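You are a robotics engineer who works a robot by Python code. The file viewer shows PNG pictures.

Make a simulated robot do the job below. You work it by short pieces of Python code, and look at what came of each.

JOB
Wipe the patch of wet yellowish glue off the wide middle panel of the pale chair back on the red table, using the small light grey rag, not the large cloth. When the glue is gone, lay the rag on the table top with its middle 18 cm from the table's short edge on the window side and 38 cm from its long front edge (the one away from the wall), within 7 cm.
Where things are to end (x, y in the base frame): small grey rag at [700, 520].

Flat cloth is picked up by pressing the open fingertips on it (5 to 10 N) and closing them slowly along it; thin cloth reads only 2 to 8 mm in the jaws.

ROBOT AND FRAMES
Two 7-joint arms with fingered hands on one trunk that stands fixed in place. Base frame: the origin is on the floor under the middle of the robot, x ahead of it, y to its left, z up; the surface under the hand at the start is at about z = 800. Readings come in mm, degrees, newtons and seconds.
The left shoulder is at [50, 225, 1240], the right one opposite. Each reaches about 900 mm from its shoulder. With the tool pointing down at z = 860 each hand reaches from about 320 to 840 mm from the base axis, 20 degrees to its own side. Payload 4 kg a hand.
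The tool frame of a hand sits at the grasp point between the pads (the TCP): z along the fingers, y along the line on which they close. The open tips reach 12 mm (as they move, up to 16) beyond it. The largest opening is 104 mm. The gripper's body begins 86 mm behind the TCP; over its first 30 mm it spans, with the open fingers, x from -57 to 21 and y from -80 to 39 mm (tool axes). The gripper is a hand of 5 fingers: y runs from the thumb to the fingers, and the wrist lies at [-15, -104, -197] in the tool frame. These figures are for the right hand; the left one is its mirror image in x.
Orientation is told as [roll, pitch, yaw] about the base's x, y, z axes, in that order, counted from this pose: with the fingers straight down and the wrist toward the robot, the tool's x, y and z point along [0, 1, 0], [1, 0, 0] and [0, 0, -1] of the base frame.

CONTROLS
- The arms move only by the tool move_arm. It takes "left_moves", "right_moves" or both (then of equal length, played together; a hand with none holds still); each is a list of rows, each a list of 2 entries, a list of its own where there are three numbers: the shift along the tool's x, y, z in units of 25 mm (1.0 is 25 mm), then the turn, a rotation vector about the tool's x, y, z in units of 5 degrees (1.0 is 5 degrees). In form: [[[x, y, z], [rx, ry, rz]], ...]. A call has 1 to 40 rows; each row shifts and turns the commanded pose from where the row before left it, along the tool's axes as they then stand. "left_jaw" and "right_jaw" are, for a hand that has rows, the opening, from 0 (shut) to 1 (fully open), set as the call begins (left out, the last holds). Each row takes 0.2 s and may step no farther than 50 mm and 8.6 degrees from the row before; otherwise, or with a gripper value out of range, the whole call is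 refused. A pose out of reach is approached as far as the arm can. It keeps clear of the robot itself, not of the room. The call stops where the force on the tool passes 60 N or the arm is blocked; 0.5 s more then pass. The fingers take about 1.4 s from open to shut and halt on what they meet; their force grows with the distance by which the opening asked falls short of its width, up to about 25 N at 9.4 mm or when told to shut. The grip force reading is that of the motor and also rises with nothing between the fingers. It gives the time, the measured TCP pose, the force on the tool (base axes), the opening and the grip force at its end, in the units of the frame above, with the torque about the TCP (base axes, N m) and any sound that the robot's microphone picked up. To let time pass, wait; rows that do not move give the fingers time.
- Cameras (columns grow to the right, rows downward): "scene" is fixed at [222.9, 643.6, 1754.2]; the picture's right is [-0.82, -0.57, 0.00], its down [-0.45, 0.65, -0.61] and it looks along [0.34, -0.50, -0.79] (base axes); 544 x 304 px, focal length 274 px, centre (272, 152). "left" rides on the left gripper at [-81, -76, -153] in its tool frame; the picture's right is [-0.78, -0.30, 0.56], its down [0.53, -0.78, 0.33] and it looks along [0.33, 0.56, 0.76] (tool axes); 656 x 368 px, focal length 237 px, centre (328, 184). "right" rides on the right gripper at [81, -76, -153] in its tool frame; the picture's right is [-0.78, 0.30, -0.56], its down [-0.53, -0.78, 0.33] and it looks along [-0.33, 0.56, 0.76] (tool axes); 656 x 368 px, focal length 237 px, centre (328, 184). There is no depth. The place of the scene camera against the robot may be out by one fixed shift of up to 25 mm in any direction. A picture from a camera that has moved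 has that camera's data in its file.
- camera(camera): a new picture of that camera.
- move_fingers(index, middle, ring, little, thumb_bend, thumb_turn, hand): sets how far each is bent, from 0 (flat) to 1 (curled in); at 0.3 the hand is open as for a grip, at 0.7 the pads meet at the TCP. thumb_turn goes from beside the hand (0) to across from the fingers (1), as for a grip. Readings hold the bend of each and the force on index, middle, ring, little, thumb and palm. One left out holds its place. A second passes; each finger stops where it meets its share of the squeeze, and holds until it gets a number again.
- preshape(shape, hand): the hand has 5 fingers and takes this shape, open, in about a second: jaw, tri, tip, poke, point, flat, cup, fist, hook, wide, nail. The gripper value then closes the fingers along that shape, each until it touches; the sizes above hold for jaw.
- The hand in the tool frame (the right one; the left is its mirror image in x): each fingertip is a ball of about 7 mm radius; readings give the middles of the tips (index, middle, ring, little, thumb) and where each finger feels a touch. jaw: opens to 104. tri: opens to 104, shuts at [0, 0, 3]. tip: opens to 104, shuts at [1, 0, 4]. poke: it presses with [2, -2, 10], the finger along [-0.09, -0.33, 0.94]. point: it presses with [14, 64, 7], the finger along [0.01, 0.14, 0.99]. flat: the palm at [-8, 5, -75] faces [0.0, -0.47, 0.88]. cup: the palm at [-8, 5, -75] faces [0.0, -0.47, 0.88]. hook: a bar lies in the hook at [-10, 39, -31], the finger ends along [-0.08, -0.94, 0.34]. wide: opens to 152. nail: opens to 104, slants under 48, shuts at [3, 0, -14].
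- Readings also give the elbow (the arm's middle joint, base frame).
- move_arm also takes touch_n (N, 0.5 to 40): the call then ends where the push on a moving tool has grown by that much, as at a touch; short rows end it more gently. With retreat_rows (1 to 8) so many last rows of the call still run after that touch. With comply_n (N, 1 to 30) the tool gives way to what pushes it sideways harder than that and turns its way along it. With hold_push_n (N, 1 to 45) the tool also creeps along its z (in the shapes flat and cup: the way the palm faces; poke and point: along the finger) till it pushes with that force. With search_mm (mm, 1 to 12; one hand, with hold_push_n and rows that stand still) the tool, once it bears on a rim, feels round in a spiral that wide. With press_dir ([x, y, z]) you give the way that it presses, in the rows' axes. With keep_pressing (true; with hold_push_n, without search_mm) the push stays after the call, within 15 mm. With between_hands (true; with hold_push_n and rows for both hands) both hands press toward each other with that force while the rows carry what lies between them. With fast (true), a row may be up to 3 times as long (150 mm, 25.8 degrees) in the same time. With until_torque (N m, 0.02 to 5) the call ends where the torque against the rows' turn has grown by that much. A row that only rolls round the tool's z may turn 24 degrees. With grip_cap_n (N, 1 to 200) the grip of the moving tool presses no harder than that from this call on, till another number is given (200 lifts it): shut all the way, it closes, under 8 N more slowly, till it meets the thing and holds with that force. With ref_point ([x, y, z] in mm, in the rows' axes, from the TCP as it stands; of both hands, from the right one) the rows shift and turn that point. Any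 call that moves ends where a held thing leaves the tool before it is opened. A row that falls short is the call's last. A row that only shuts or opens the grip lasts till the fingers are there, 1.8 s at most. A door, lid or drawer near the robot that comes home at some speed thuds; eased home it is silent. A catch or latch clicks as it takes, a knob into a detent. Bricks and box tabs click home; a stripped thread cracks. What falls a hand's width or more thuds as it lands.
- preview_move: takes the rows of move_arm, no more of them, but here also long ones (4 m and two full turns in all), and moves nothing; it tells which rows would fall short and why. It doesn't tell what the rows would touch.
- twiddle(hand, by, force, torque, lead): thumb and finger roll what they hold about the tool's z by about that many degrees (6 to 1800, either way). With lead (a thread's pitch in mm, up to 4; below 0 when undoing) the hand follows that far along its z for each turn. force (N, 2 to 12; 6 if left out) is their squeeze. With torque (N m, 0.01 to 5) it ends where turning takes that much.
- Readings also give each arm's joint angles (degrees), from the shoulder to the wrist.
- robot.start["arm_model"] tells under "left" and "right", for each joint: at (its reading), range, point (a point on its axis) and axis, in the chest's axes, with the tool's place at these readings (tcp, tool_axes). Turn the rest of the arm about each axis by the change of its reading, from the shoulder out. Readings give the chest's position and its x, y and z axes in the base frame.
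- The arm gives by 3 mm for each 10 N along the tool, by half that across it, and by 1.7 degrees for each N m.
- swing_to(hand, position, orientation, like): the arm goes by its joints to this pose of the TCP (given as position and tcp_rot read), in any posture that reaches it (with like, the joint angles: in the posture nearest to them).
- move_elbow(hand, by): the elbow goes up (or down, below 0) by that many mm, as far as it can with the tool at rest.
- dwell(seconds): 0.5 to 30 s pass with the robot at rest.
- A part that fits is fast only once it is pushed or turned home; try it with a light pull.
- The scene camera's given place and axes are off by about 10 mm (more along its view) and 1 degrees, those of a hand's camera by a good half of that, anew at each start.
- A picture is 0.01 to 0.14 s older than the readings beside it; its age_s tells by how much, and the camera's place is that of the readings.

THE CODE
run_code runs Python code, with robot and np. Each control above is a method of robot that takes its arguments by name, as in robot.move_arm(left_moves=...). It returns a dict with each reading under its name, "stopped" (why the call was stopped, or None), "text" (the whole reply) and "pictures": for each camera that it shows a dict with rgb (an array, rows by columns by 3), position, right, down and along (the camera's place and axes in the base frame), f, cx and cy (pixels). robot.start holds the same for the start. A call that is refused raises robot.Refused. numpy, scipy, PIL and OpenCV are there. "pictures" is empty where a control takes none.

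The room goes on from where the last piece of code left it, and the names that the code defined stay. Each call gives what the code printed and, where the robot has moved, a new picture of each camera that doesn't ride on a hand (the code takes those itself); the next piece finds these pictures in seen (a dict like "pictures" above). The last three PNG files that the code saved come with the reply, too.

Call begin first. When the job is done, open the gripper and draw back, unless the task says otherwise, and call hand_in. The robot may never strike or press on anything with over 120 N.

Request:
begin()

```text
The code runs in /workdir/runs/start0.
t: 0.0
left_position: [589.0, 203.7, 1056.5]
left_tcp_rot: [-0.2, 0.0, 1.3]
left_force: [0.4, 0.6, 1.1]
left_moment: [0.0, 0.01, 0.01]
left_width: 103.6
left_gripper_force: 0.1
left_shape: jaw
left_bend: [0.3, 0.3, 0.3, 0.3, 0.3, 0.97]
left_finger forces: [0.0, 0.0, 0.1, 0.1, 0.1, 0.0]
left_fingertips: [[-6.6, 58.3, 2.9], [10.7, 58.4, 3.9], [27.9, 59.6, -0.3], [42.2, 56.8, -19.2], [-0.6, -58.4, 2.3]]
left_joint angles: [55.8, 38.3, -41.4, 107.6, 40.4, -95.5, 44.2]
left_elbow: [292.3, 431.6, 1094.0]
right_position: [620.3, -179.1, 1065.6]
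right_tcp_rot: [0.0, 0.0, 1.3]
right_force: [-0.8, -0.5, -0.6]
right_moment: [0.03, -0.01, 0.0]
right_width: 103.4
right_gripper_force: 0.0
right_shape: jaw
right_bend: [0.3, 0.3, 0.3, 0.3, 0.3, 0.97]
right_finger forces: [0.0, 0.0, 0.0, 0.1, 0.0, 0.1]
right_fingertips: [[5.9, 58.4, 2.8], [-11.1, 59.8, 3.5], [-27.8, 59.0, 0.7], [-42.6, 57.0, -19.6], [-0.1, -59.6, 2.2]]
right_joint angles: [61.1, 34.3, -45.3, 100.2, 41.3, -92.7, 41.7]
right_elbow: [317.9, -409.9, 1106.5]
chest position: [0.6, -0.6, 1240.3]
chest axes: [[1.0, 0.0, 0.0], [0.0, 1.0, 0.0], [0.0, 0.0, 1.0]]
at 0 s; pictures: scene
```

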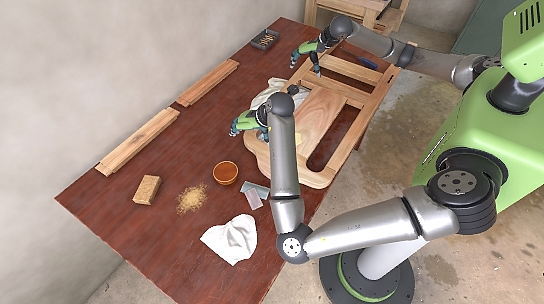

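```python
from PIL import Image
import json
print(robot.start.keys())
print(robot.start["arm_model"])
def save(p,name,scale=2):
    im=Image.fromarray(np.asarray(p['rgb']).astype(np.uint8))
    im=im.resize((im.width*scale,im.height*scale),Image.LANCZOS); im.save(name)
P={}
for c in ['scene','left','right']:
    r=robot.camera(camera=c)
    p=r['pictures'][c]; P[c]=p
    print(c,{k:v for k,v in p.items() if k!='rgb'})
    save(p,c+'.png',3 if c=='scene' else 2)
```

```text
dict_keys(['stopped', 'text', 't', 'left_position', 'left_tcp_rot', 'left_force', 'left_moment', 'left_width', 'left_gripper_force', 'left_shape', 'left_bend', 'left_finger forces', 'left_fingertips', 'left_joint angles', 'left_elbow', 'right_position', 'right_tcp_rot', 'right_force', 'right_moment', 'right_width', 'right_gripper_force', 'right_shape', 'right_bend', 'right_finger forces', 'right_fingertips', 'right_joint angles', 'right_elbow', 'chest position', 'chest axes', 'pictures', 'arm_model'])
{'left': {'at': [55.8, 38.27, -41.41, 107.58, 40.38, -95.46, 44.23], 'range': [[-66.0, 170.0], [-23.0, 147.0], [-147.0, 147.0], [2.0, 144.0], [-164.0, 164.0], [-115.0, 115.0], [-172.0, 172.0]], 'point': [[50.0, 155.0, 0.0], [50.0, 225.0, 0.0], [118.2, 290.0, -46.3], [292.5, 431.4, -146.6], [365.3, 368.0, -99.4], [484.0, 215.0, 14.0], [517.0, 215.7, -30.0]], 'axis': [[0.0, -1.0, 0.0], [0.562, 0.0, 0.8271], [-0.6494, -0.6194, 0.4413], [0.0124, -0.5888, -0.8082], [-0.5288, 0.6821, -0.5051], [-0.5404, -0.7294, -0.4194], [-0.6012, -0.0139, 0.799]], 'slides': [False, False, False, False, False, False, False], 'tcp': [588.6, 202.4, -183.3], 'tool_axes': [[-0.0234, 0.9997, -0.0002], [0.9997, 0.0234, -0.0005], [-0.0005, -0.0002, -1.0]]}, 'right': {'at': [61.06, 34.31, -45.28, 100.15, 41.34, -92.66, 41.69], 'range':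 [[-66.0, 170.0], [-23.0, 147.0], [-147.0, 147.0], [2.0, 144.0], [-164.0, 164.0], [-115.0, 115.0], [-172.0, 172.0]], 'point': [[50.0, -155.0, 0.0], [50.0, -225.0, 0.0], [125.9, -284.2, -42.0], [316.8, -410.5, -131.5], [391.9, -348.1, -86.6], [515.9, -196.1, 22.5], [549.0, -195.4, -21.5]], 'axis': [[0.0, -1.0, 0.0], [-0.4839, 0.0, -0.8751], [0.7228, -0.5636, -0.3997], [-0.0032, -0.5812, 0.8137], [0.5528, 0.6771, 0.4858], [0.5481, -0.7345, 0.4001], [0.6014, 0.0135, -0.7988]], 'slides': [False, False, False, False, False, False, False], 'tcp': [619.9, -178.8, -174.8], 'tool_axes': [[-0.0225, 0.9997, 0.0], [0.9997, 0.0225, -0.0003], [-0.0003, 0.0, -1.0]]}}
scene {'position': array([ 222.9,  643.6, 1754.2]), 'right': array([-0.8249, -0.5653,  0.    ]), 'down': array([-0.448 ,  0.6537, -0.6099]), 'along': array([ 0.3448, -0.5031, -0.7925]), 'f': 273.6, 'cx': 272.0, 'cy': 152.0, 'age_s': 0.033}
left {'position': array([ 513.9,  119.5, 1210.4]), 'right': array([-0.2782, -0.7825, -0.557 ]), 'down': array([-0.7896,  0.5165, -0.3313]), 'along': array([ 0.547 ,  0.3476, -0.7616]), 'f': 236.8, 'cx': 328.0, 'cy': 184.0, 'age_s': 0.044}
right {'position': array([ 541. ,  -99.4, 1217.8]), 'right': array([ 0.3139, -0.7684,  0.5577]), 'down': array([-0.7647, -0.5527, -0.3312]), 'along': array([ 0.5627, -0.3225, -0.7611]), 'f': 236.8, 'cx': 328.0, 'cy': 184.0, 'age_s': 0.041}
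at 0 s; pictures: scene.png, left.png, right.png
```

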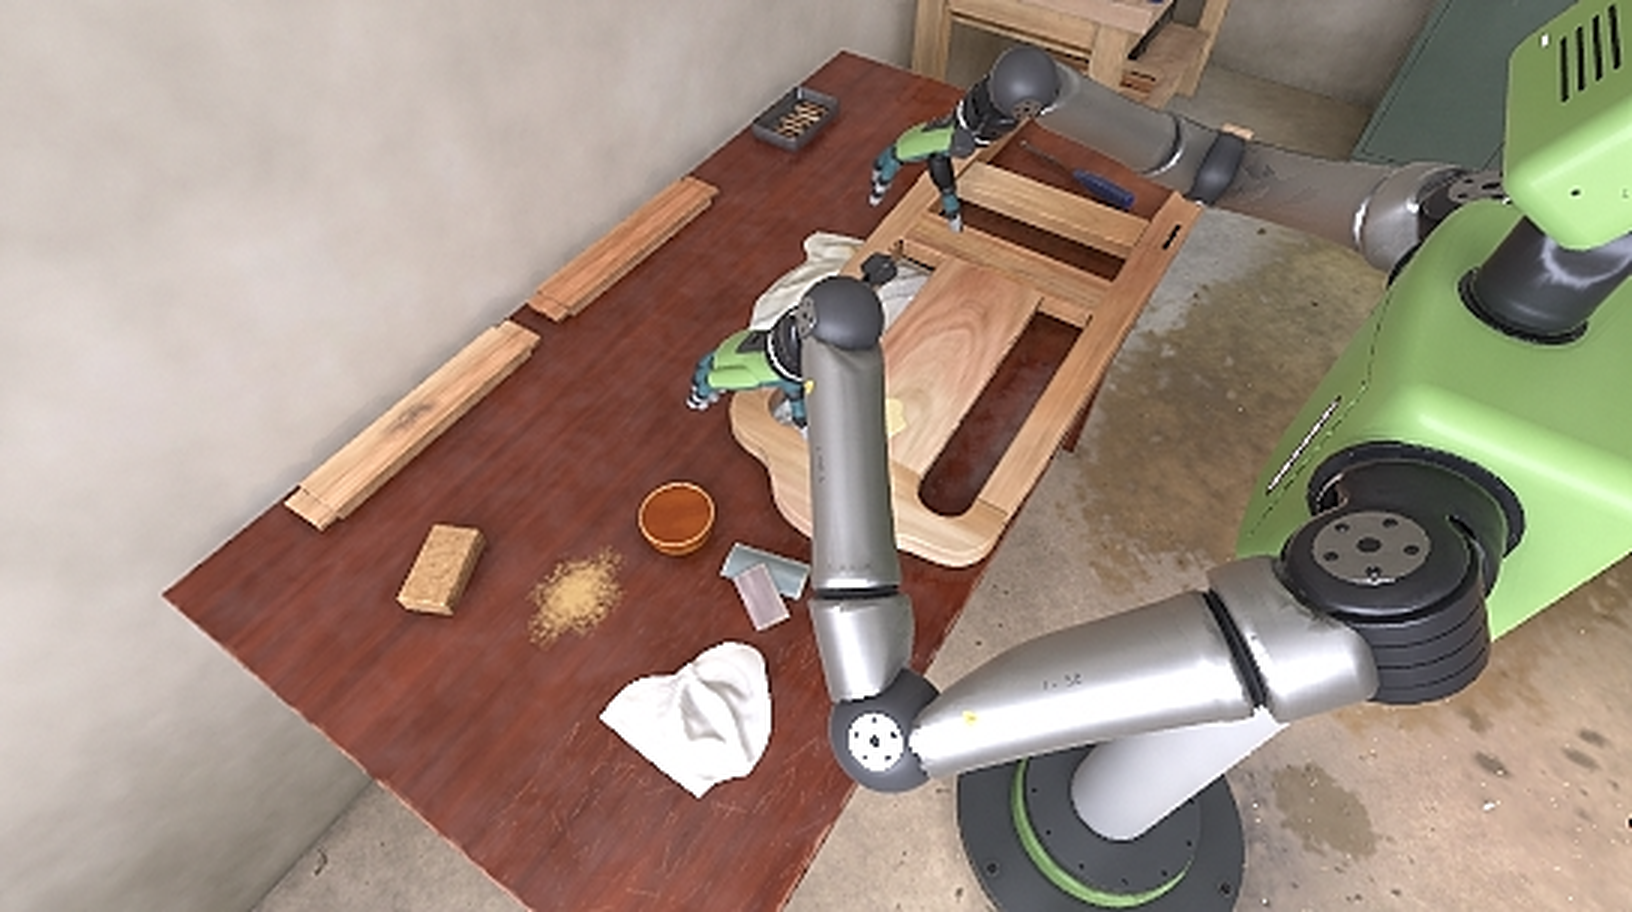

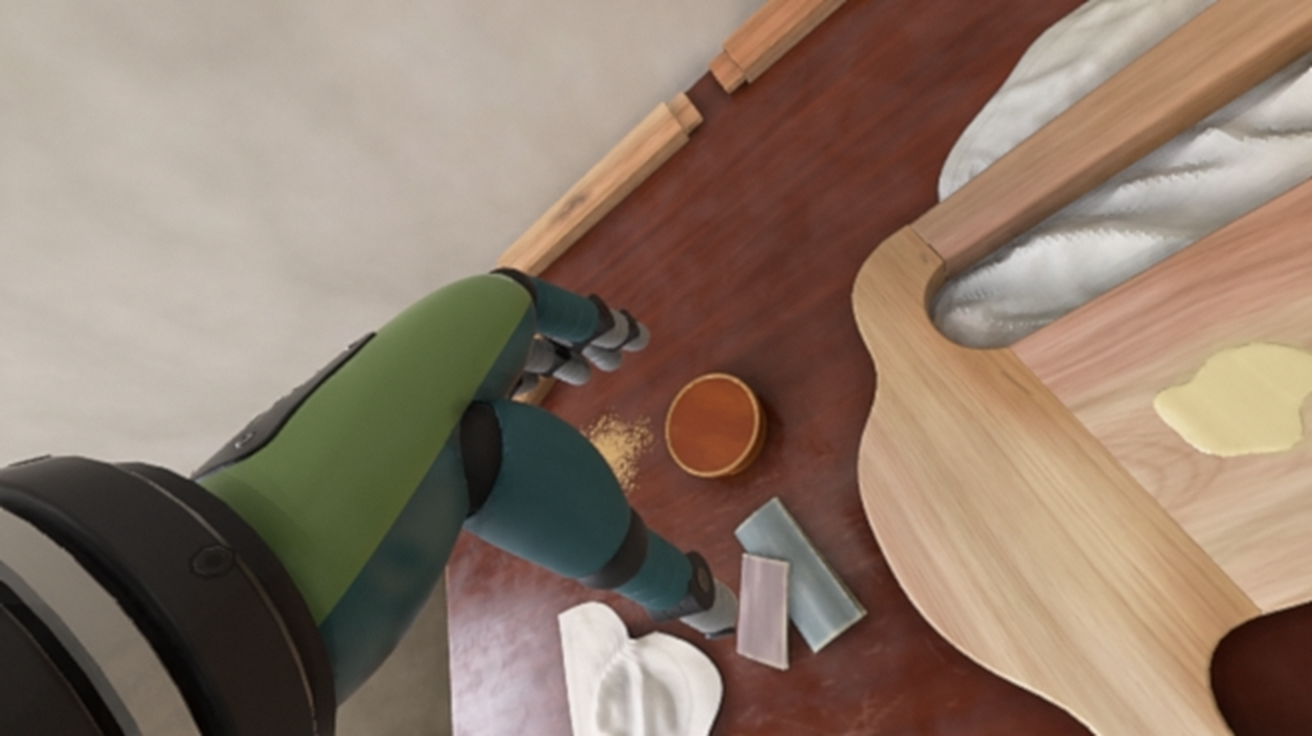

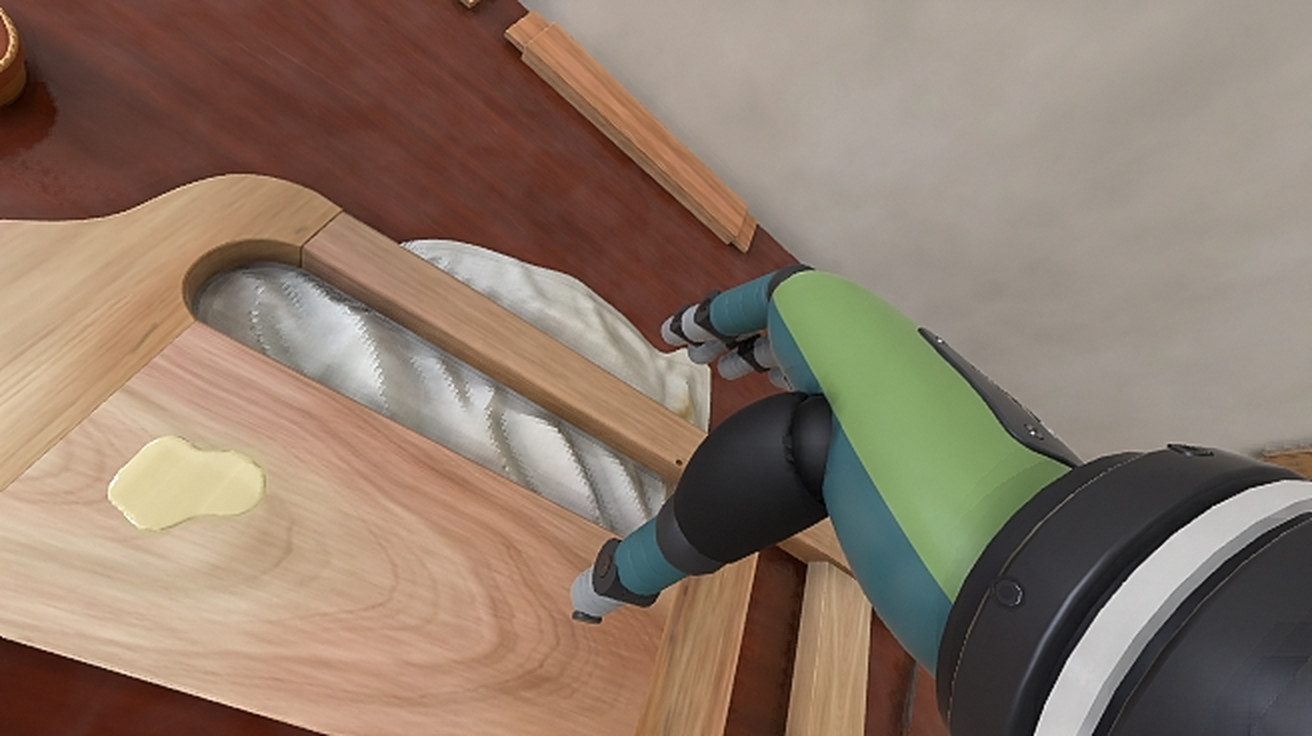

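```python
from scipy.spatial.transform import Rotation as Rot
import cv2
def ray(p,u,v):
    d=np.array(p['along'])+np.array(p['right'])*(u-p['cx'])/p['f']+np.array(p['down'])*(v-p['cy'])/p['f']
    return np.array(p['position'],float),d/np.linalg.norm(d)
def hit(p,u,v,z):
    o,d=ray(p,u,v); return o+d*(z-o[2])/d[2]
def proj(p,X):
    d=np.array(X,float)-np.array(p['position']); w=d@np.array(p['along'])
    return np.array([p['cx']+p['f']*(d@np.array(p['right']))/w,p['cy']+p['f']*(d@np.array(p['down']))/w])
def tri(obs):
    A=np.zeros((3,3));b=np.zeros(3)
    for p,u,v in obs:
        o,d=ray(p,u,v);M=np.eye(3)-np.outer(d,d);A+=M;b+=M@o
    X=np.linalg.solve(A,b)
    return X.round(1),[round(float(np.linalg.norm(proj(p,X)-[u,v])),1) for p,u,v in obs]
L,R,S=P['left'],P['right'],P['scene']
print('panel corner',tri([(L,1012/2,347/2),(R,196/2,321/2)]))
print('joint outer',tri([(L,911/2,226/2),(R,343/2,211/2)]))
print('joint inner',tri([(L,944/2,264/2),(R,302/2,246/2)]))
print('glue tip',tri([(L,1153/2,402/2),(R,160/2,436/2)]))
print('slat corner',tri([(L,729/2,93/2),(R,505/2,34/2),(S,530/3,305/3)]))
print('bowl',tri([(L,714/2,425/2),(S,677/3,514/3)]))
print('rag corner',tri([(L,559/2,616/2),(S,600/3,716/3)]))
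for n,(u,v) in dict(ragc=(700,715),c1=(600,716),c2=(698,797),c3=(745,645),c4=(772,720),tcorner=(163,595),tedge=(530,911),tfront=(780,911),tfront2=(1060,450),far=(843,50),block=(440,570),dust=(578,597),bowl=(677,530),card=(765,590)).items():
    print(n,hit(S,u/3,v/3,800).round(),hit(S,u/3,v/3,770).round())
for u,v in [(108,490),(160,436),(265,480),(140,528),(190,482)]: print(hit(R,u/2,v/2,830).round())
```

```text
panel corner (array([633.3,  38.2, 850.5]), [3.4, 3.7])
joint outer (array([757.4,  33.2, 847.8]), [2.4, 2.5])
joint inner (array([714.6,  33.7, 845.9]), [3.1, 3.3])
glue tip (array([569.6,   5.7, 852.7]), [4.3, 4.3])
slat corner (array([1158.5,   76.7,  803.7]), [10.2, 8.4, 9.3])
bowl (array([701.1, 253.2, 847.5]), [6.6, 2.9])
rag corner (array([615.1, 501.9, 811.8]), [4.4, 2.5])
ragc [533. 433. 800.] [543. 427. 770.]
c1 [629. 501. 800.] [642. 497. 770.]
c2 [476. 507. 800.] [484. 502. 770.]
c3 [543. 333. 800.] [553. 323. 770.]
c4 [459. 390. 800.] [467. 382. 770.]
tcorner [1208.  705.  800.] [1239.  707.  770.]
tedge [547. 691. 800.] [557. 693. 770.]
tfront [335. 546. 800.] [338. 543. 770.]
tfront2 [ 347. -175.  800.] [ 351. -201.  770.]
far [1271. -999.  800.] [ 1304. -1051.   770.]
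block [941. 477. 800.] [964. 472. 770.]
dust [762. 402. 800.] [779. 395. 770.]
bowl [723. 251. 800.] [739. 239. 770.]
card [568. 257. 800.] [579. 245. 770.]
[542.  11. 830.]
[576.  13. 830.]
[578. -45. 830.]
[531. -13. 830.]
[560. -16. 830.]
at 0 s; pictures: none, as the robot has not moved
```

```python
R0=np.array([[0,1,0],[1,0,0],[0,0,-1]],float).T
def Rm(rpy): return Rot.from_euler('xyz',rpy,degrees=True).as_matrix()@R0
def rpy(Rr): return Rot.from_matrix(Rr@R0.T).as_euler('xyz',degrees=True)
last=robot.start
def upd(r):
    global last
    if 'left_position' in r: last=r
    return r
def pose(h): return np.array(last[h+'_position'],float),Rm(last[h+'_tcp_rot'])
def rows_to(p0,Ra,p1,Rb,step=25,ang=5,nmin=1):
    p1=np.array(p1,float)
    rv=Rot.from_matrix(Ra.T@Rb).as_rotvec()
    n=int(max(nmin,np.ceil(np.linalg.norm(p1-p0)/step),np.ceil(np.degrees(np.linalg.norm(rv))/ang)))
    rows=[];Rc=Ra.copy()
    for i in range(n):
        rows.append([(Rc.T@(p1-p0)/n/25).tolist(),(np.degrees(rv)/n/5).tolist()])
        Rc=Rc@Rot.from_rotvec(rv/n).as_matrix()
    return rows
def show(r,h='left'):
    print('t',r.get('t'),'stop',r['stopped'],*[f"{k}={r.get(h+'_'+k)}" for k in ['position','tcp_rot','force','moment','width','gripper_force','finger forces']], 'elbow',r.get(h+'_elbow'))
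    for k in r:
        if 'sound' in k or 'heard' in k: print(k,r[k])
def goto(h,p,rot=None,step=25,ang=5,pv=False,**kw):
    p0,Ra=pose(h); Rb=Ra if rot is None else (Rm(rot) if np.shape(rot)==(3,) else rot)
    rows=rows_to(p0,Ra,p,Rb,step,ang)
    if pv:
        r=robot.preview_move(**{h+'_moves':rows}); print(r['text']); return r
    r=upd(robot.move_arm(**{h+'_moves':rows},**kw)); show(r,h); return r
def cam(c,name=None,scale=2):
    r=robot.camera(camera=c); p=r['pictures'][c]
    if name: save(p,name+'.png',scale)
    return p
goto('left',[480,440,1040],[0,0,0],pv=True)
r=goto('left',[480,440,1040],[0,0,0])
print(r['text'])
L1=cam('left','left'); S1=cam('scene','scene',3)
```

```text
every row is in reach
left fingertips at the last pose, as now bent (base frame): [[537.0, 433.0, 1038.0], [538.0, 450.0, 1037.0], [539.0, 467.0, 1041.0], [536.0, 482.0, 1060.0], [420.0, 439.0, 1039.0]]
t 2.7 stop None position=[479.9, 438.0, 1041.6] tcp_rot=[-0.1, -0.1, 0.3] force=[-0.7, -0.4, 0.2] moment=[-0.04, -0.01, -0.02] width=103.7 gripper_force=0.1 finger forces=[0.1, 0.0, 0.0, 0.0, 0.1, 0.1] elbow [66.3, 574.7, 1248.1]
t: 2.7
left_position: [479.9, 438.0, 1041.6]
left_tcp_rot: [-0.1, -0.1, 0.3]
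left_force: [-0.7, -0.4, 0.2]
left_moment: [-0.04, -0.01, -0.02]
left_width: 103.7
left_gripper_force: 0.1
left_shape: jaw
left_bend: [0.3, 0.3, 0.3, 0.3, 0.3, 0.97]
left_finger forces: [0.1, 0.0, 0.0, 0.0, 0.1, 0.1]
left_fingertips: [[-6.6, 58.3, 2.9], [10.7, 58.4, 3.9], [27.9, 59.6, -0.3], [42.2, 56.8, -19.2], [-0.6, -58.4, 2.3]]
left_joint angles: [16.5, 91.4, -17.7, 115.6, 72.3, -55.5, 31.5]
left_elbow: [66.3, 574.7, 1248.1]
right_position: [620.4, -179.3, 1065.5]
right_tcp_rot: [0.0, 0.0, 1.3]
right_force: [0.0, 0.3, 0.2]
right_moment: [0.01, -0.01, -0.03]
right_width: 103.4
right_gripper_force: 0.0
right_shape: jaw
right_bend: [0.3, 0.3, 0.3, 0.3, 0.3, 0.97]
right_finger forces: [0.1, 0.0, 0.1, 0.1, 0.0, 0.0]
right_fingertips: [[5.9, 58.4, 2.8], [-11.1, 59.8, 3.5], [-27.8, 59.0, 0.7], [-42.6, 57.0, -19.6], [-0.1, -59.6, 2.2]]
right_joint angles: [61.0, 34.3, -45.3, 100.2, 41.3, -92.7, 41.7]
right_elbow: [316.6, -411.8, 1104.4]
left joints allow a turn about the tool's z of: [190.0, -70.0]
chest position: [0.8, -0.6, 1240.3]
chest axes: [[1.0, -0.0001, -0.0002], [0.0001, 1.0, 0.0], [0.0002, 0.0, 1.0]]
at 3 s; pictures: scene, left.png, scene.png
```

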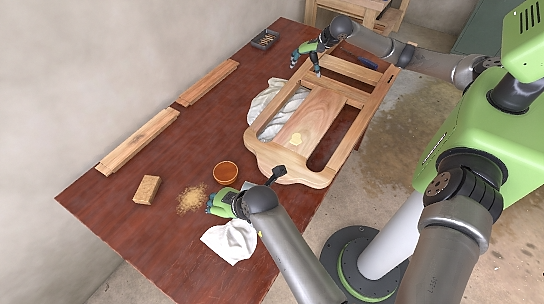

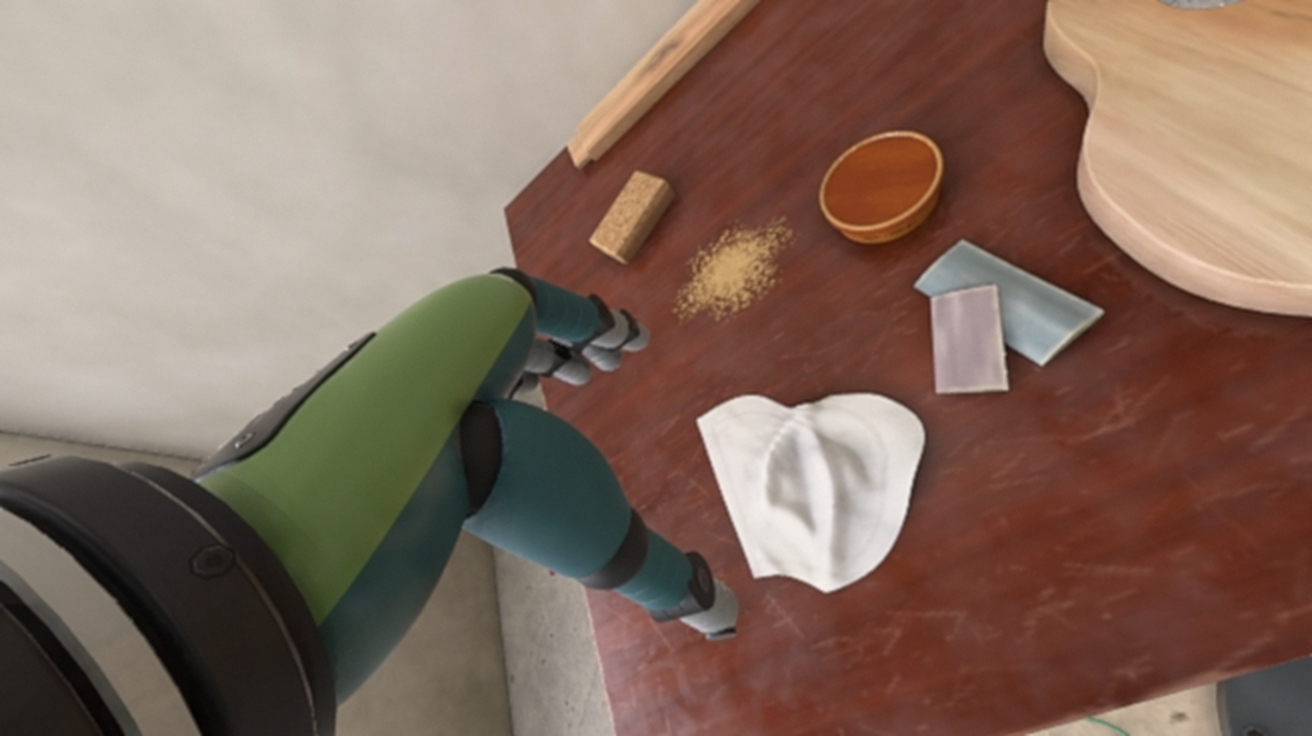

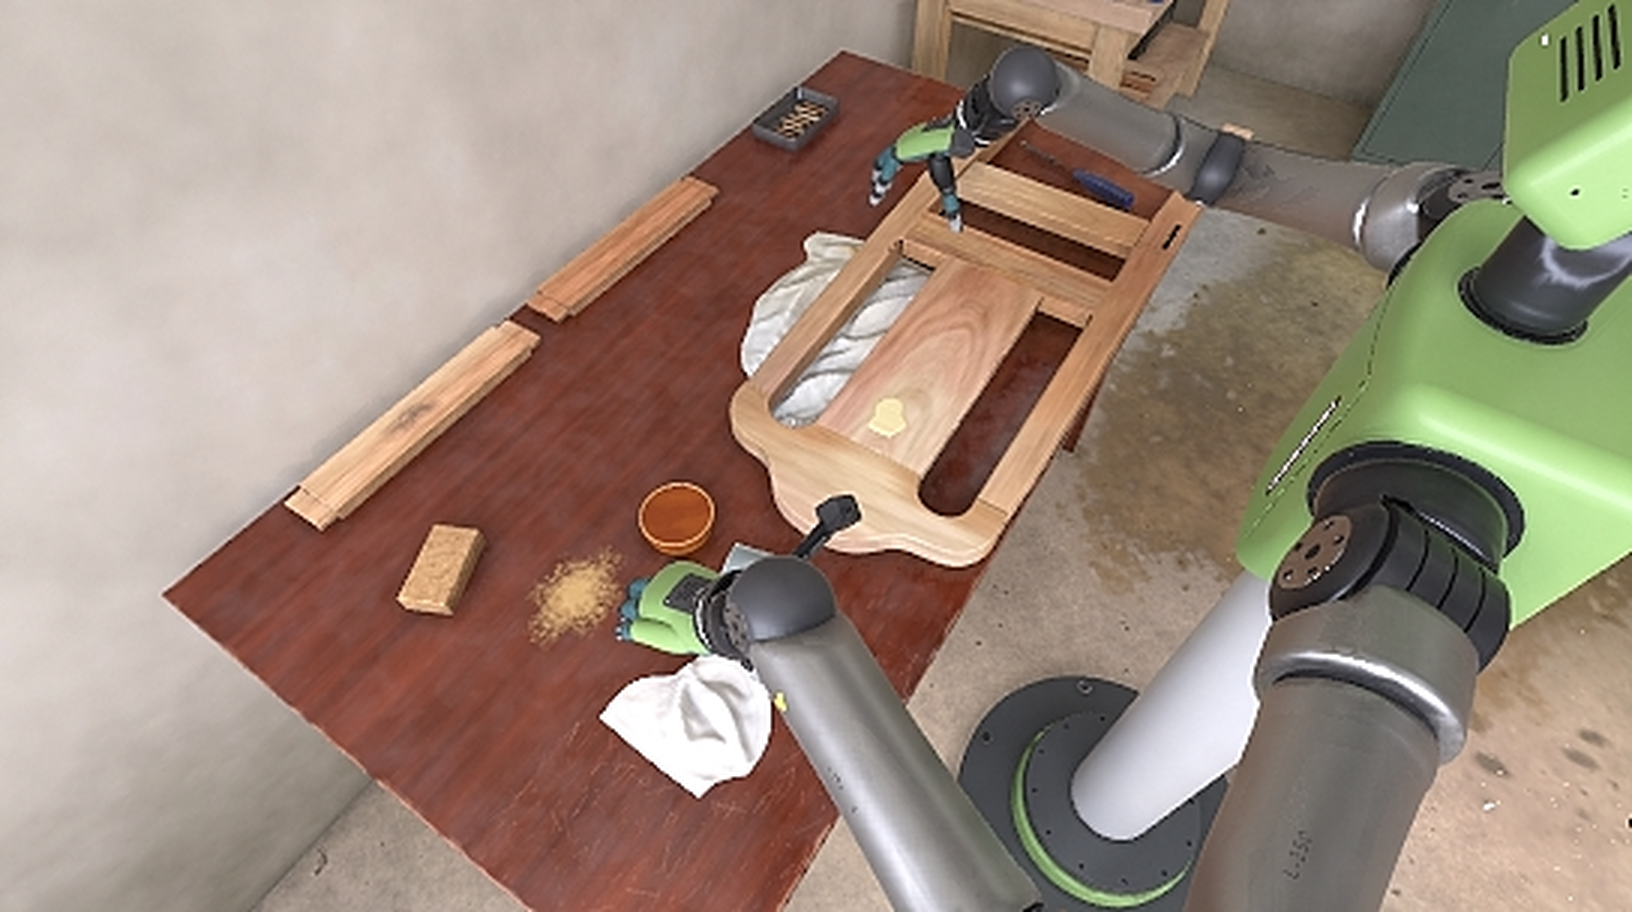

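```python
def ortho(p,z,x0,x1,y0,y1,res=0.5,name=None,grid=50,gain=None):
    xs=np.arange(x1,x0,-res); ys=np.arange(y1,y0,-res)
    Y,X=np.meshgrid(ys,xs)
    D=np.stack([X,Y,np.full_like(X,z)],-1)-np.array(p['position'])
    w=D@np.array(p['along'])
    U=p['cx']+p['f']*(D@np.array(p['right']))/w; V=p['cy']+p['f']*(D@np.array(p['down']))/w
    im=cv2.remap(np.asarray(p['rgb']).astype(np.uint8),(U-0.5).astype(np.float32),(V-0.5).astype(np.float32),cv2.INTER_CUBIC)
    if gain: im=np.clip((im.astype(float)-gain[0])*gain[1],0,255).astype(np.uint8)
    im=np.ascontiguousarray(im)
    if grid:
        for x in range(int(np.ceil(x0/grid)*grid),int(x1),grid):
            r_=int((x1-x)/res); cv2.line(im,(0,r_),(im.shape[1],r_),(0,200,255),1); cv2.putText(im,str(x),(2,r_-2),0,0.45,(0,255,0),1)
        for y in range(int(np.ceil(y0/grid)*grid),int(y1),grid):
            c_=int((y1-y)/res); cv2.line(im,(c_,0),(c_,im.shape[0]),(0,200,255),1); cv2.putText(im,str(y),(c_+2,12),0,0.45,(0,255,0),1)
    if name: Image.fromarray(im).save(name+'.png')
    return im
r=goto('left',[500,450,930],[0,0,0])
L2=cam('left','left')
a=ortho(L1,805,400,700,280,580); b=ortho(L2,805,400,700,280,580)
Image.fromarray(np.hstack([a,b])).save('o.png')
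print(tri([(L,559/2,616/2),(L1,697/2,419/2)]))
print(tri([(L,789/2,562/2),(L1,997/2,285/2)]))
print(tri([(L,865/2,613/2),(L1,1103/2,312/2)]))
print(tri([(L,777/2,497/2),(L1,963/2,240/2)]))
```

```text
t 4.2 stop None position=[499.9, 451.3, 930.1] tcp_rot=[0.4, 0.2, -0.3] force=[0.4, -0.4, -0.1] moment=[0.0, 0.01, -0.03] width=103.7 gripper_force=0.1 finger forces=[0.0, 0.0, 0.0, 0.1, 0.0, 0.0] elbow [81.3, 566.3, 1167.8]
(array([610.2, 509.4, 800.4]), [0.6, 0.6])
(array([569.7, 248.3, 812.1]), [0.6, 0.7])
(array([520.1, 213.2, 802.1]), [0.7, 0.7])
(array([622.7, 239.1, 800.2]), [0.7, 0.8])
at 4 s; pictures: scene, left.png, o.png
```

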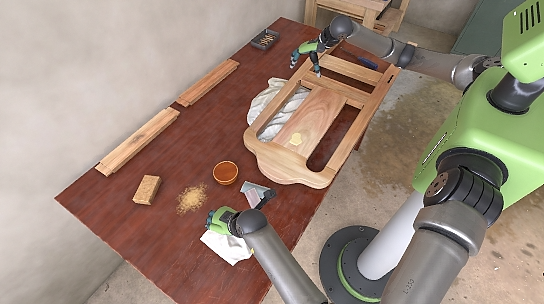

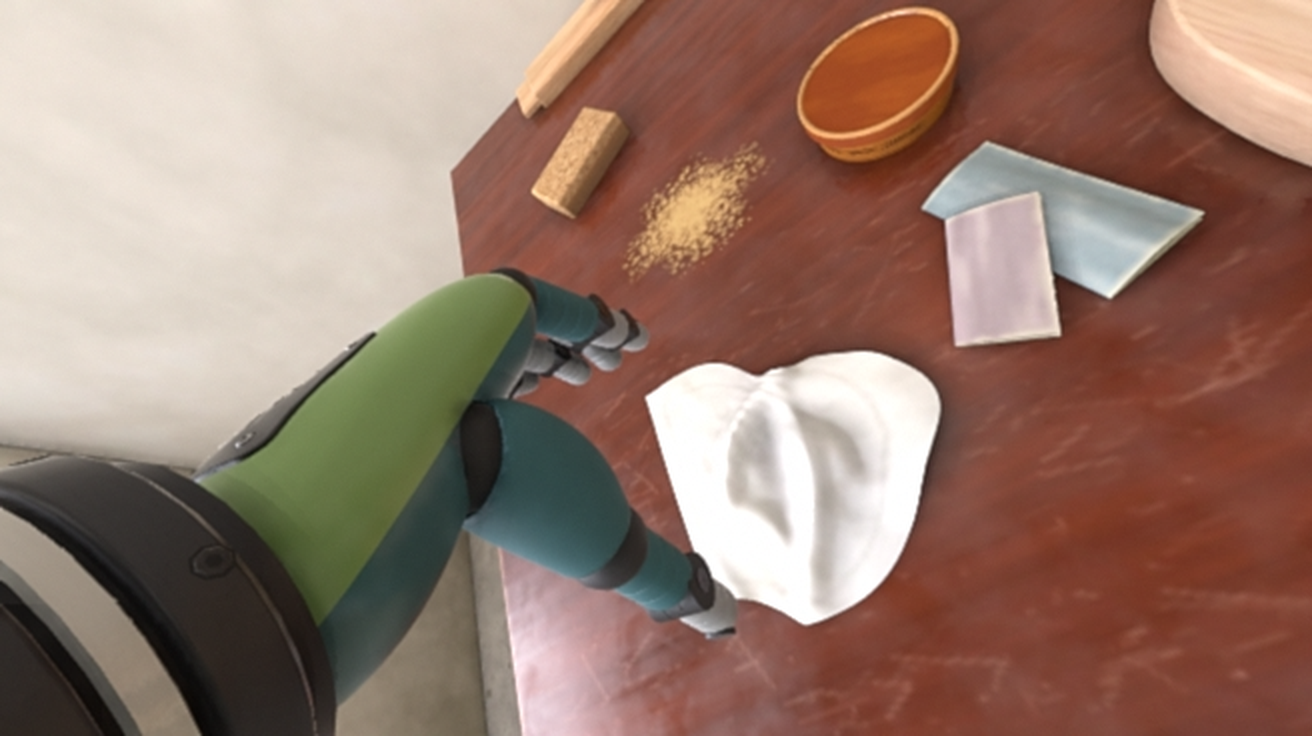

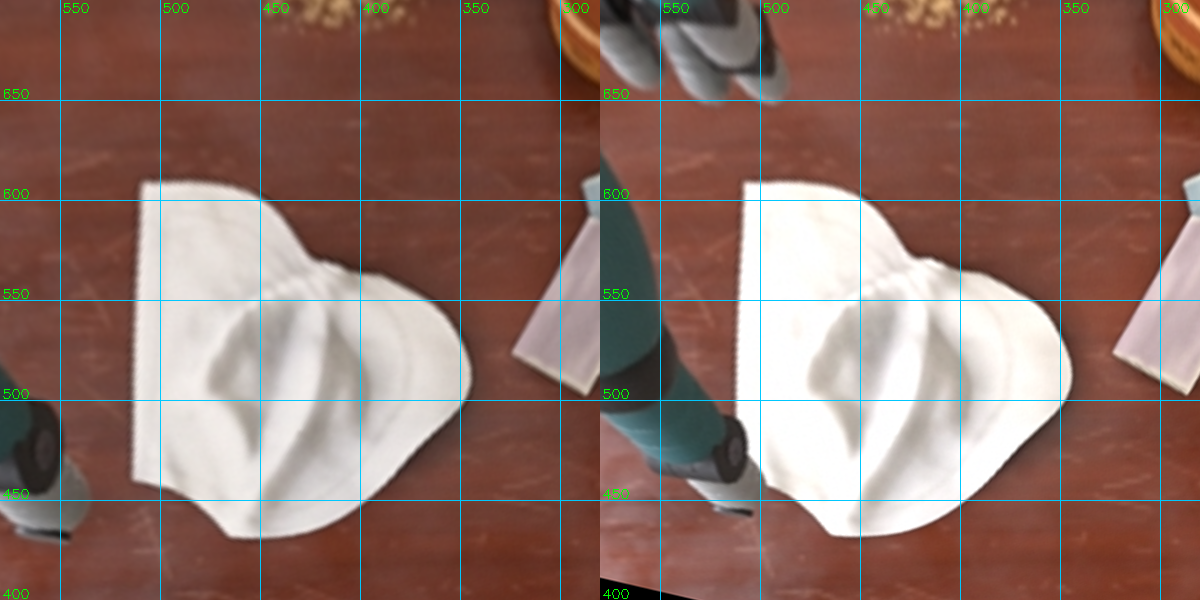

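```python
print(tri([(L1,803/2,415/2),(L2,768/2,385/2)]), tri([(L1,828/2,591/2),(L2,808/2,625/2)]), tri([(L1,815/2,528/2),(L2,790/2,545/2)]))
goto('left',[505,436,900],[0,0,-95],pv=True)
goto('left',[555,-15,880],[0,0,-95],pv=True)
goto('left',[555,-15,880],[0,0,-60],pv=True)
goto('left',[700,520,830],[0,0,-60],pv=True)
goto('left',[700,520,830],[0,0,0],pv=True)
```

```text
(array([543.9, 412.8, 843.2]), [0.9, 1.2]) (array([432.6, 464.6, 800.7]), [0.0, 0.1]) (array([465.3, 440.6, 848.1]), [1.4, 2.0])
every row is in reach
left fingertips at the last pose, as now bent (base frame): [[494.0, 379.0, 896.0], [510.0, 376.0, 895.0], [527.0, 374.0, 899.0], [542.0, 375.0, 918.0], [509.0, 495.0, 897.0]]
every row is in reach
left fingertips at the last pose, as now bent (base frame): [[544.0, -73.0, 878.0], [561.0, -75.0, 877.0], [578.0, -77.0, 881.0], [593.0, -76.0, 900.0], [560.0, 43.0, 878.0]]
every row is in reach
left fingertips at the last pose, as now bent (base frame): [[579.0, -68.0, 877.0], [594.0, -61.0, 876.0], [609.0, -53.0, 880.0], [620.0, -43.0, 899.0], [525.0, 36.0, 878.0]]
left hand would fall short: row 10, 11, 12 (row 10: the arm is stretched; short by 14.0 mm and 3.0 degrees; no clear posture reaches the last pose from here)
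left fingertips at the last pose, as now bent (base frame): [[723.0, 467.0, 827.0], [739.0, 474.0, 826.0], [754.0, 482.0, 830.0], [765.0, 492.0, 849.0], [670.0, 571.0, 828.0]]
every row is in reach
left fingertips at the last pose, as now bent (base frame): [[757.0, 514.0, 827.0], [758.0, 531.0, 826.0], [759.0, 548.0, 830.0], [756.0, 563.0, 849.0], [640.0, 520.0, 827.0]]
at 4 s; pictures: scene
```

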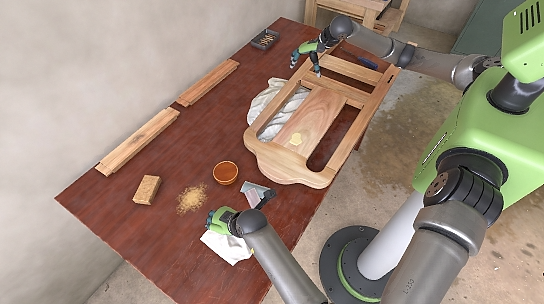

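```python
r=goto('left',[505,436,910],[0,0,-95])
print(r['left_joint angles'])
L3=cam('left','left')
a=ortho(L2,803,400,650,320,560); b=ortho(L3,803,400,650,320,560); c=ortho(S,803,400,650,320,560)
Image.fromarray(np.hstack([a,b,c])).save('o.png')
```

```text
t 8.3 stop None position=[504.6, 436.4, 908.6] tcp_rot=[0.2, -0.4, -94.7] force=[-0.4, -0.1, -0.2] moment=[0.0, 0.05, 0.03] width=103.7 gripper_force=0.2 finger forces=[0.0, 0.0, 0.1, 0.0, 0.0, 0.0] elbow [200.3, 510.2, 1099.4]
[41.6, 56.0, -32.4, 67.4, 99.0, -96.5, -94.0]
at 8 s; pictures: scene, left.png, o.png
```

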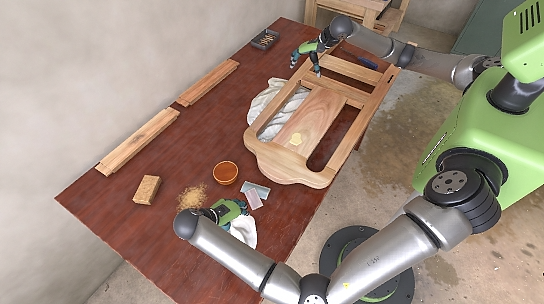

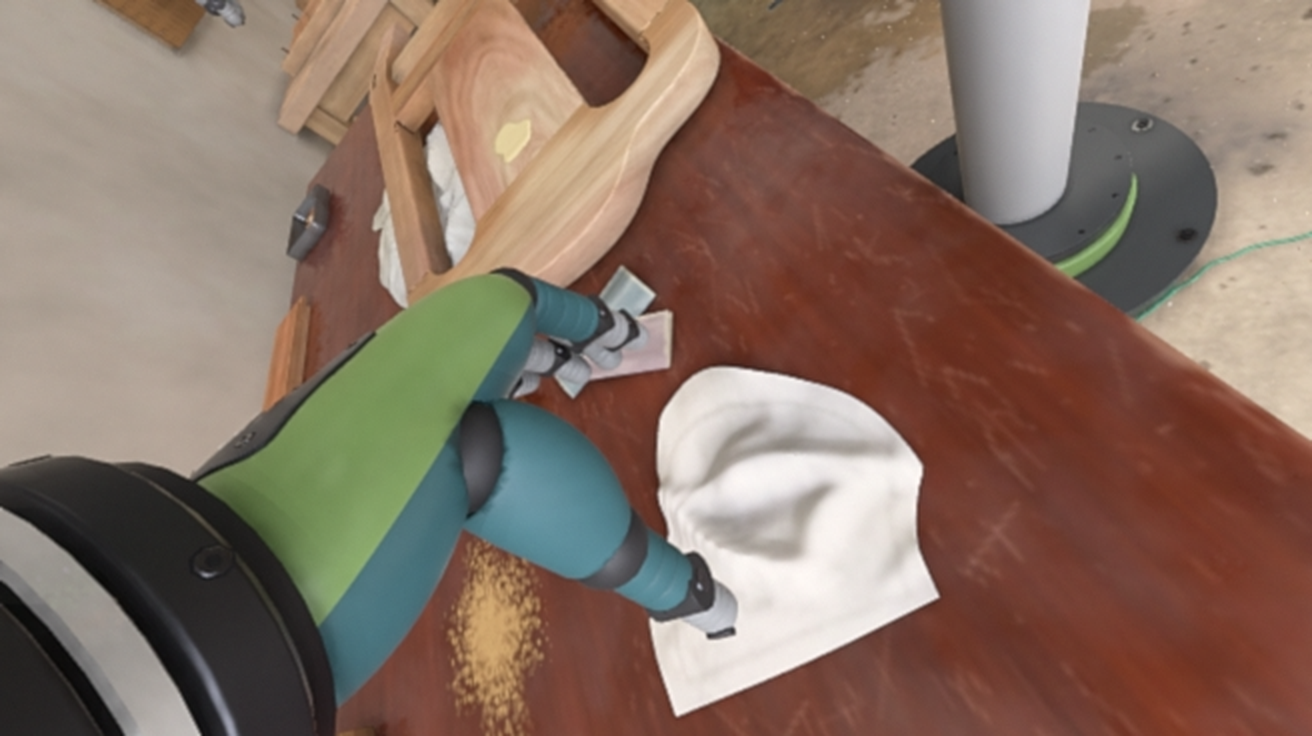

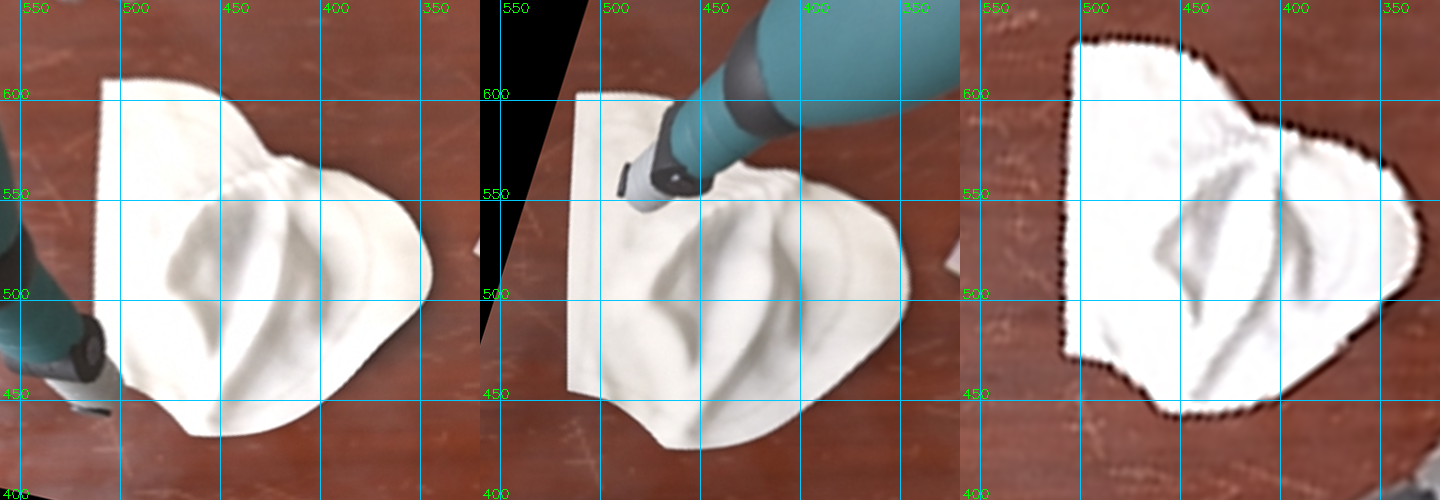

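```python
r=goto('left',[503,436,845],[0,0,-95],left_jaw=0.72)
r=upd(robot.dwell(seconds=0.5)); show(r); print(r['left_fingertips'])
r=upd(robot.move_arm(left_moves=[[[0,0,0.12],[0,0,0]]]*14,touch_n=4)); show(r)
L4=cam('left','left')
```

```text
t 9.4 stop None position=[502.1, 436.4, 845.3] tcp_rot=[-0.3, 0.1, -95.1] force=[-0.1, 0.5, 0.1] moment=[0.0, -0.01, -0.01] width=74.2 gripper_force=0.0 finger forces=[0.0, 0.0, 0.0, 0.0, 0.0, 0.0] elbow [202.4, 496.1, 1076.0]
t 9.9 stop None position=[502.4, 436.3, 845.2] tcp_rot=[-0.2, 0.1, -95.1] force=[-0.2, 0.8, -0.1] moment=[0.01, 0.01, 0.05] width=78.1 gripper_force=0.0 finger forces=[0.1, 0.1, 0.1, 0.1, 0.0, 0.0] elbow [202.4, 496.1, 1076.0]
[[-5.6, 45.3, 3.7], [11.7, 44.6, 3.8], [26.6, 45.4, -0.5], [42.0, 45.6, -14.3], [0.4, -47.0, 3.2]]
t 13.1 stop stopped in row 13 (left hand): the force on the tool changed by as much as was asked; the commanded pose now lies on the row's line, as far along as the tool got position=[502.2, 434.6, 812.7] tcp_rot=[-0.1, 0.0, -95.1] force=[0.3, -0.8, 2.1] moment=[-0.06, 0.03, 0.01] width=53.4 gripper_force=6.5 finger forces=[0.0, 0.0, 0.1, 0.1, 0.0, 0.0] elbow [205.8, 489.2, 1065.9]
at 13 s; pictures: scene, left.png
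```

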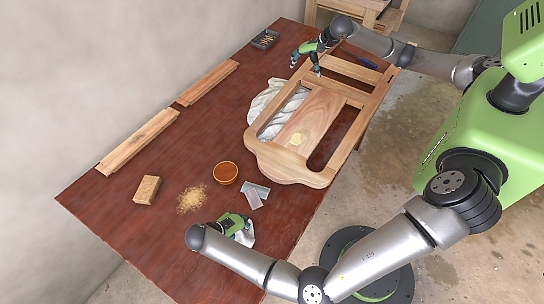

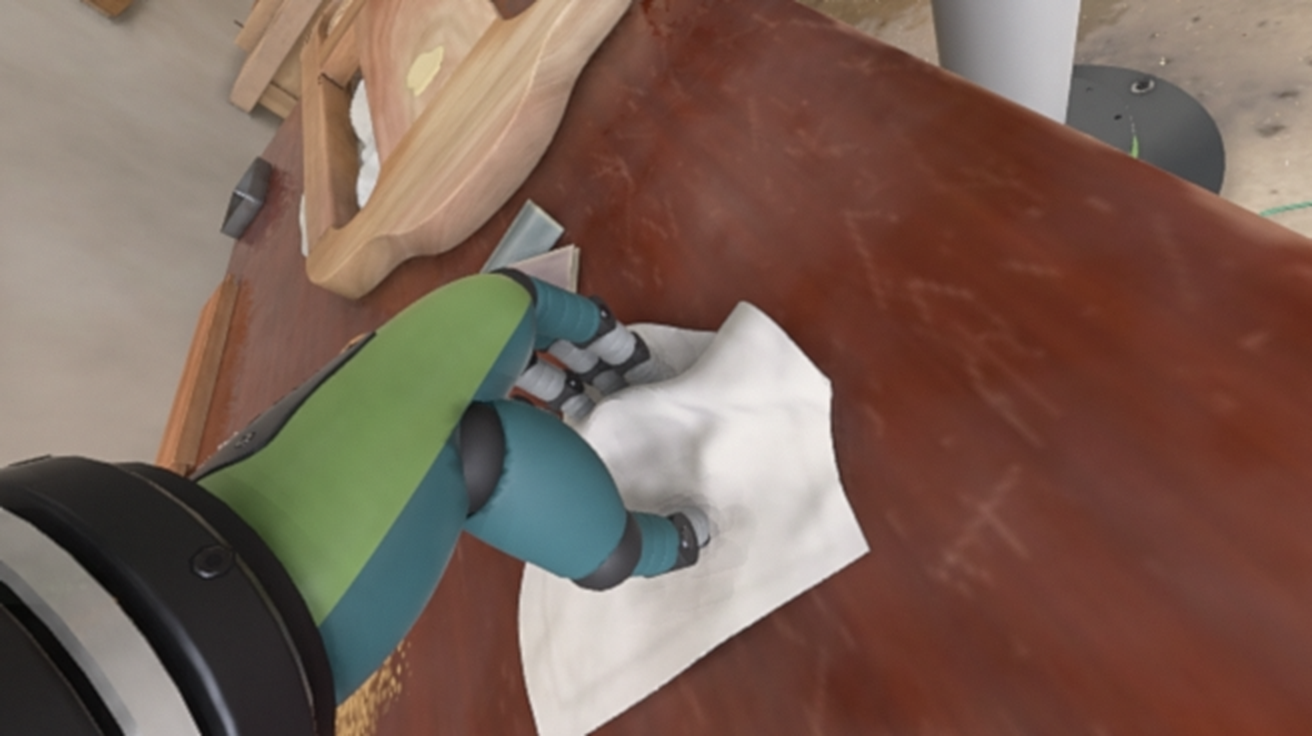

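```python
print(last['left_fingertips'],last['left_bend'])
Z=[[0,0,0],[0,0,0]]
for j in [0.5,0.35,0.2,0.0]:
    r=upd(robot.move_arm(left_moves=[Z]*4,left_jaw=j,hold_push_n=6)); show(r)
r=upd(robot.dwell(seconds=0.8)); show(r); print(r['left_fingertips'])
L5=cam('left','left')
```

```text
[[-5.7, 33.2, 4.3], [10.7, 36.8, 3.5], [26.7, 32.4, 0.2], [42.6, 33.8, -11.4], [-0.3, -31.0, 3.7]] [0.49, 0.48, 0.51, 0.51, 0.49, 1.0]
t 15.6 stop None position=[502.5, 434.5, 812.7] tcp_rot=[0.0, -0.1, -95.2] force=[-0.9, 0.2, 6.0] moment=[-0.04, -0.03, -0.01] width=53.0 gripper_force=0.0 finger forces=[0.0, 0.1, 0.0, 0.0, 0.2, 0.0] elbow [206.4, 484.6, 1064.3]
t 16.9 stop None position=[503.3, 435.6, 809.5] tcp_rot=[-0.1, 0.0, -95.2] force=[0.0, -0.8, 3.5] moment=[-0.04, 0.01, -0.01] width=27.4 gripper_force=6.4 finger forces=[0.1, 0.0, 0.0, 0.0, 0.0, 0.0] elbow [206.4, 484.6, 1064.3]
t 18.4 stop None position=[503.1, 434.9, 810.6] tcp_rot=[0.0, 0.0, -95.2] force=[-0.6, -0.9, 5.3] moment=[-0.02, 0.01, -0.02] width=14.4 gripper_force=0.6 finger forces=[0.0, 0.0, 0.0, 0.0, 0.6, 0.1] elbow [206.4, 484.6, 1064.3]
t 19.9 stop None position=[502.2, 435.7, 810.8] tcp_rot=[-0.1, -0.1, -95.1] force=[-1.1, 1.1, 7.5] moment=[-0.09, 0.07, 0.01] width=5.8 gripper_force=25.1 finger forces=[0.1, 0.0, 0.0, 0.1, 0.0, 0.0] elbow [206.4, 484.6, 1064.3]
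t 20.7 stop None position=[502.4, 435.9, 813.0] tcp_rot=[-0.2, -0.1, -95.3] force=[-3.1, 2.5, 8.3] moment=[-0.06, 0.04, -0.05] width=4.7 gripper_force=25.0 finger forces=[0.0, 0.0, 0.0, 0.1, 0.0, 0.1] elbow [207.5, 482.7, 1064.5]
[[-2.4, 9.4, 4.1], [10.8, 6.6, 3.2], [27.4, 3.7, -0.3], [43.2, 5.8, -11.9], [0.2, -1.7, -0.4]]
at 21 s; pictures: scene, left.png
```

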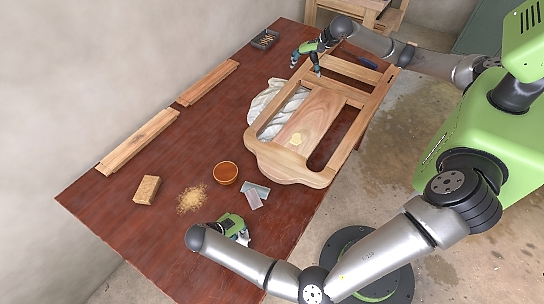

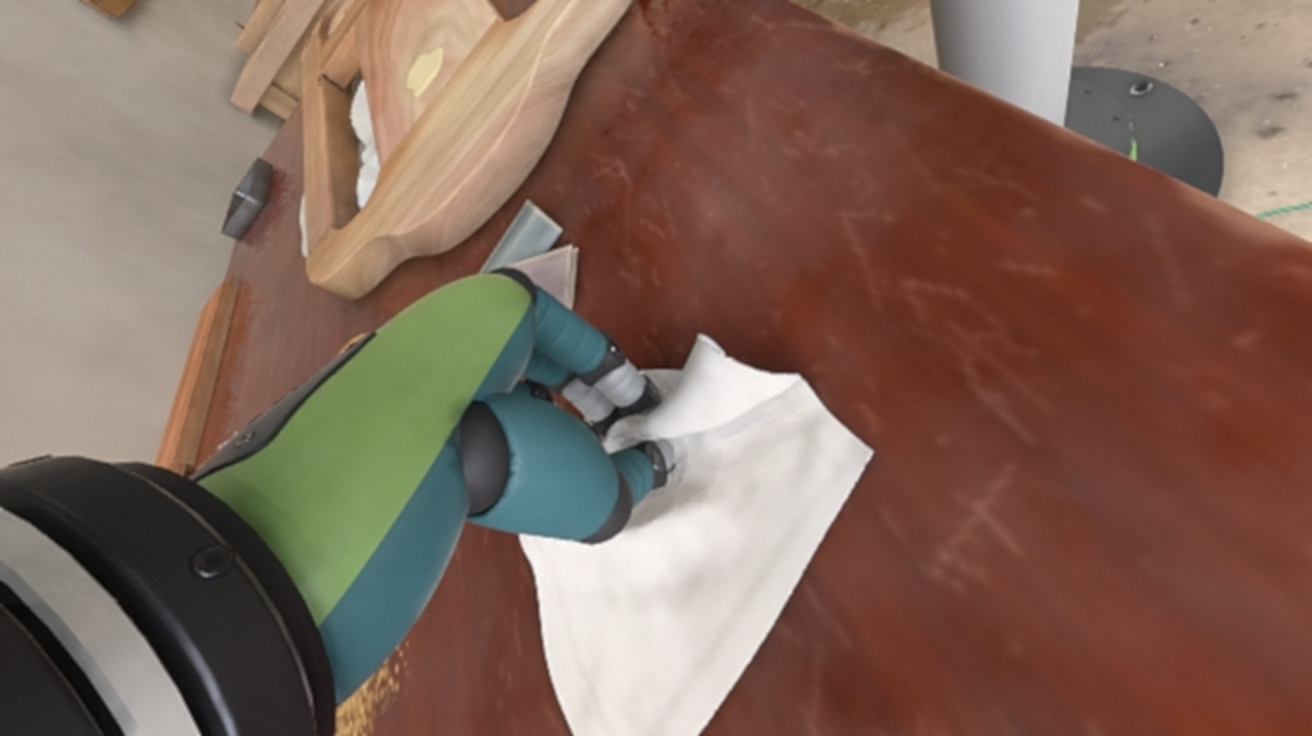

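```python
r=goto('left',[503,436,870],[0,0,-95],step=8)
L6=cam('left','l1')
r=goto('left',[503,436,990],[0,0,-95],step=15)
L6=cam('left','l2'); S2=cam('scene','scene',3)
```

```text
t 22.9 stop None position=[503.6, 434.6, 865.1] tcp_rot=[0.2, 0.3, -94.9] force=[0.1, -0.4, 0.7] moment=[0.01, 0.03, -0.04] width=3.7 gripper_force=24.9 finger forces=[0.1, 0.0, 0.0, 0.0, 0.0, 0.0] elbow [196.1, 499.3, 1080.9]
t 25.0 stop None position=[501.3, 436.4, 990.2] tcp_rot=[-0.2, 0.0, -94.9] force=[-0.3, 0.0, 1.5] moment=[0.03, 0.03, -0.03] width=3.7 gripper_force=24.9 finger forces=[0.1, 0.1, 0.0, 0.0, 0.0, 0.0] elbow [204.3, 517.9, 1116.5]
at 26 s; pictures: scene, l1.png, l2.png, scene.png
```

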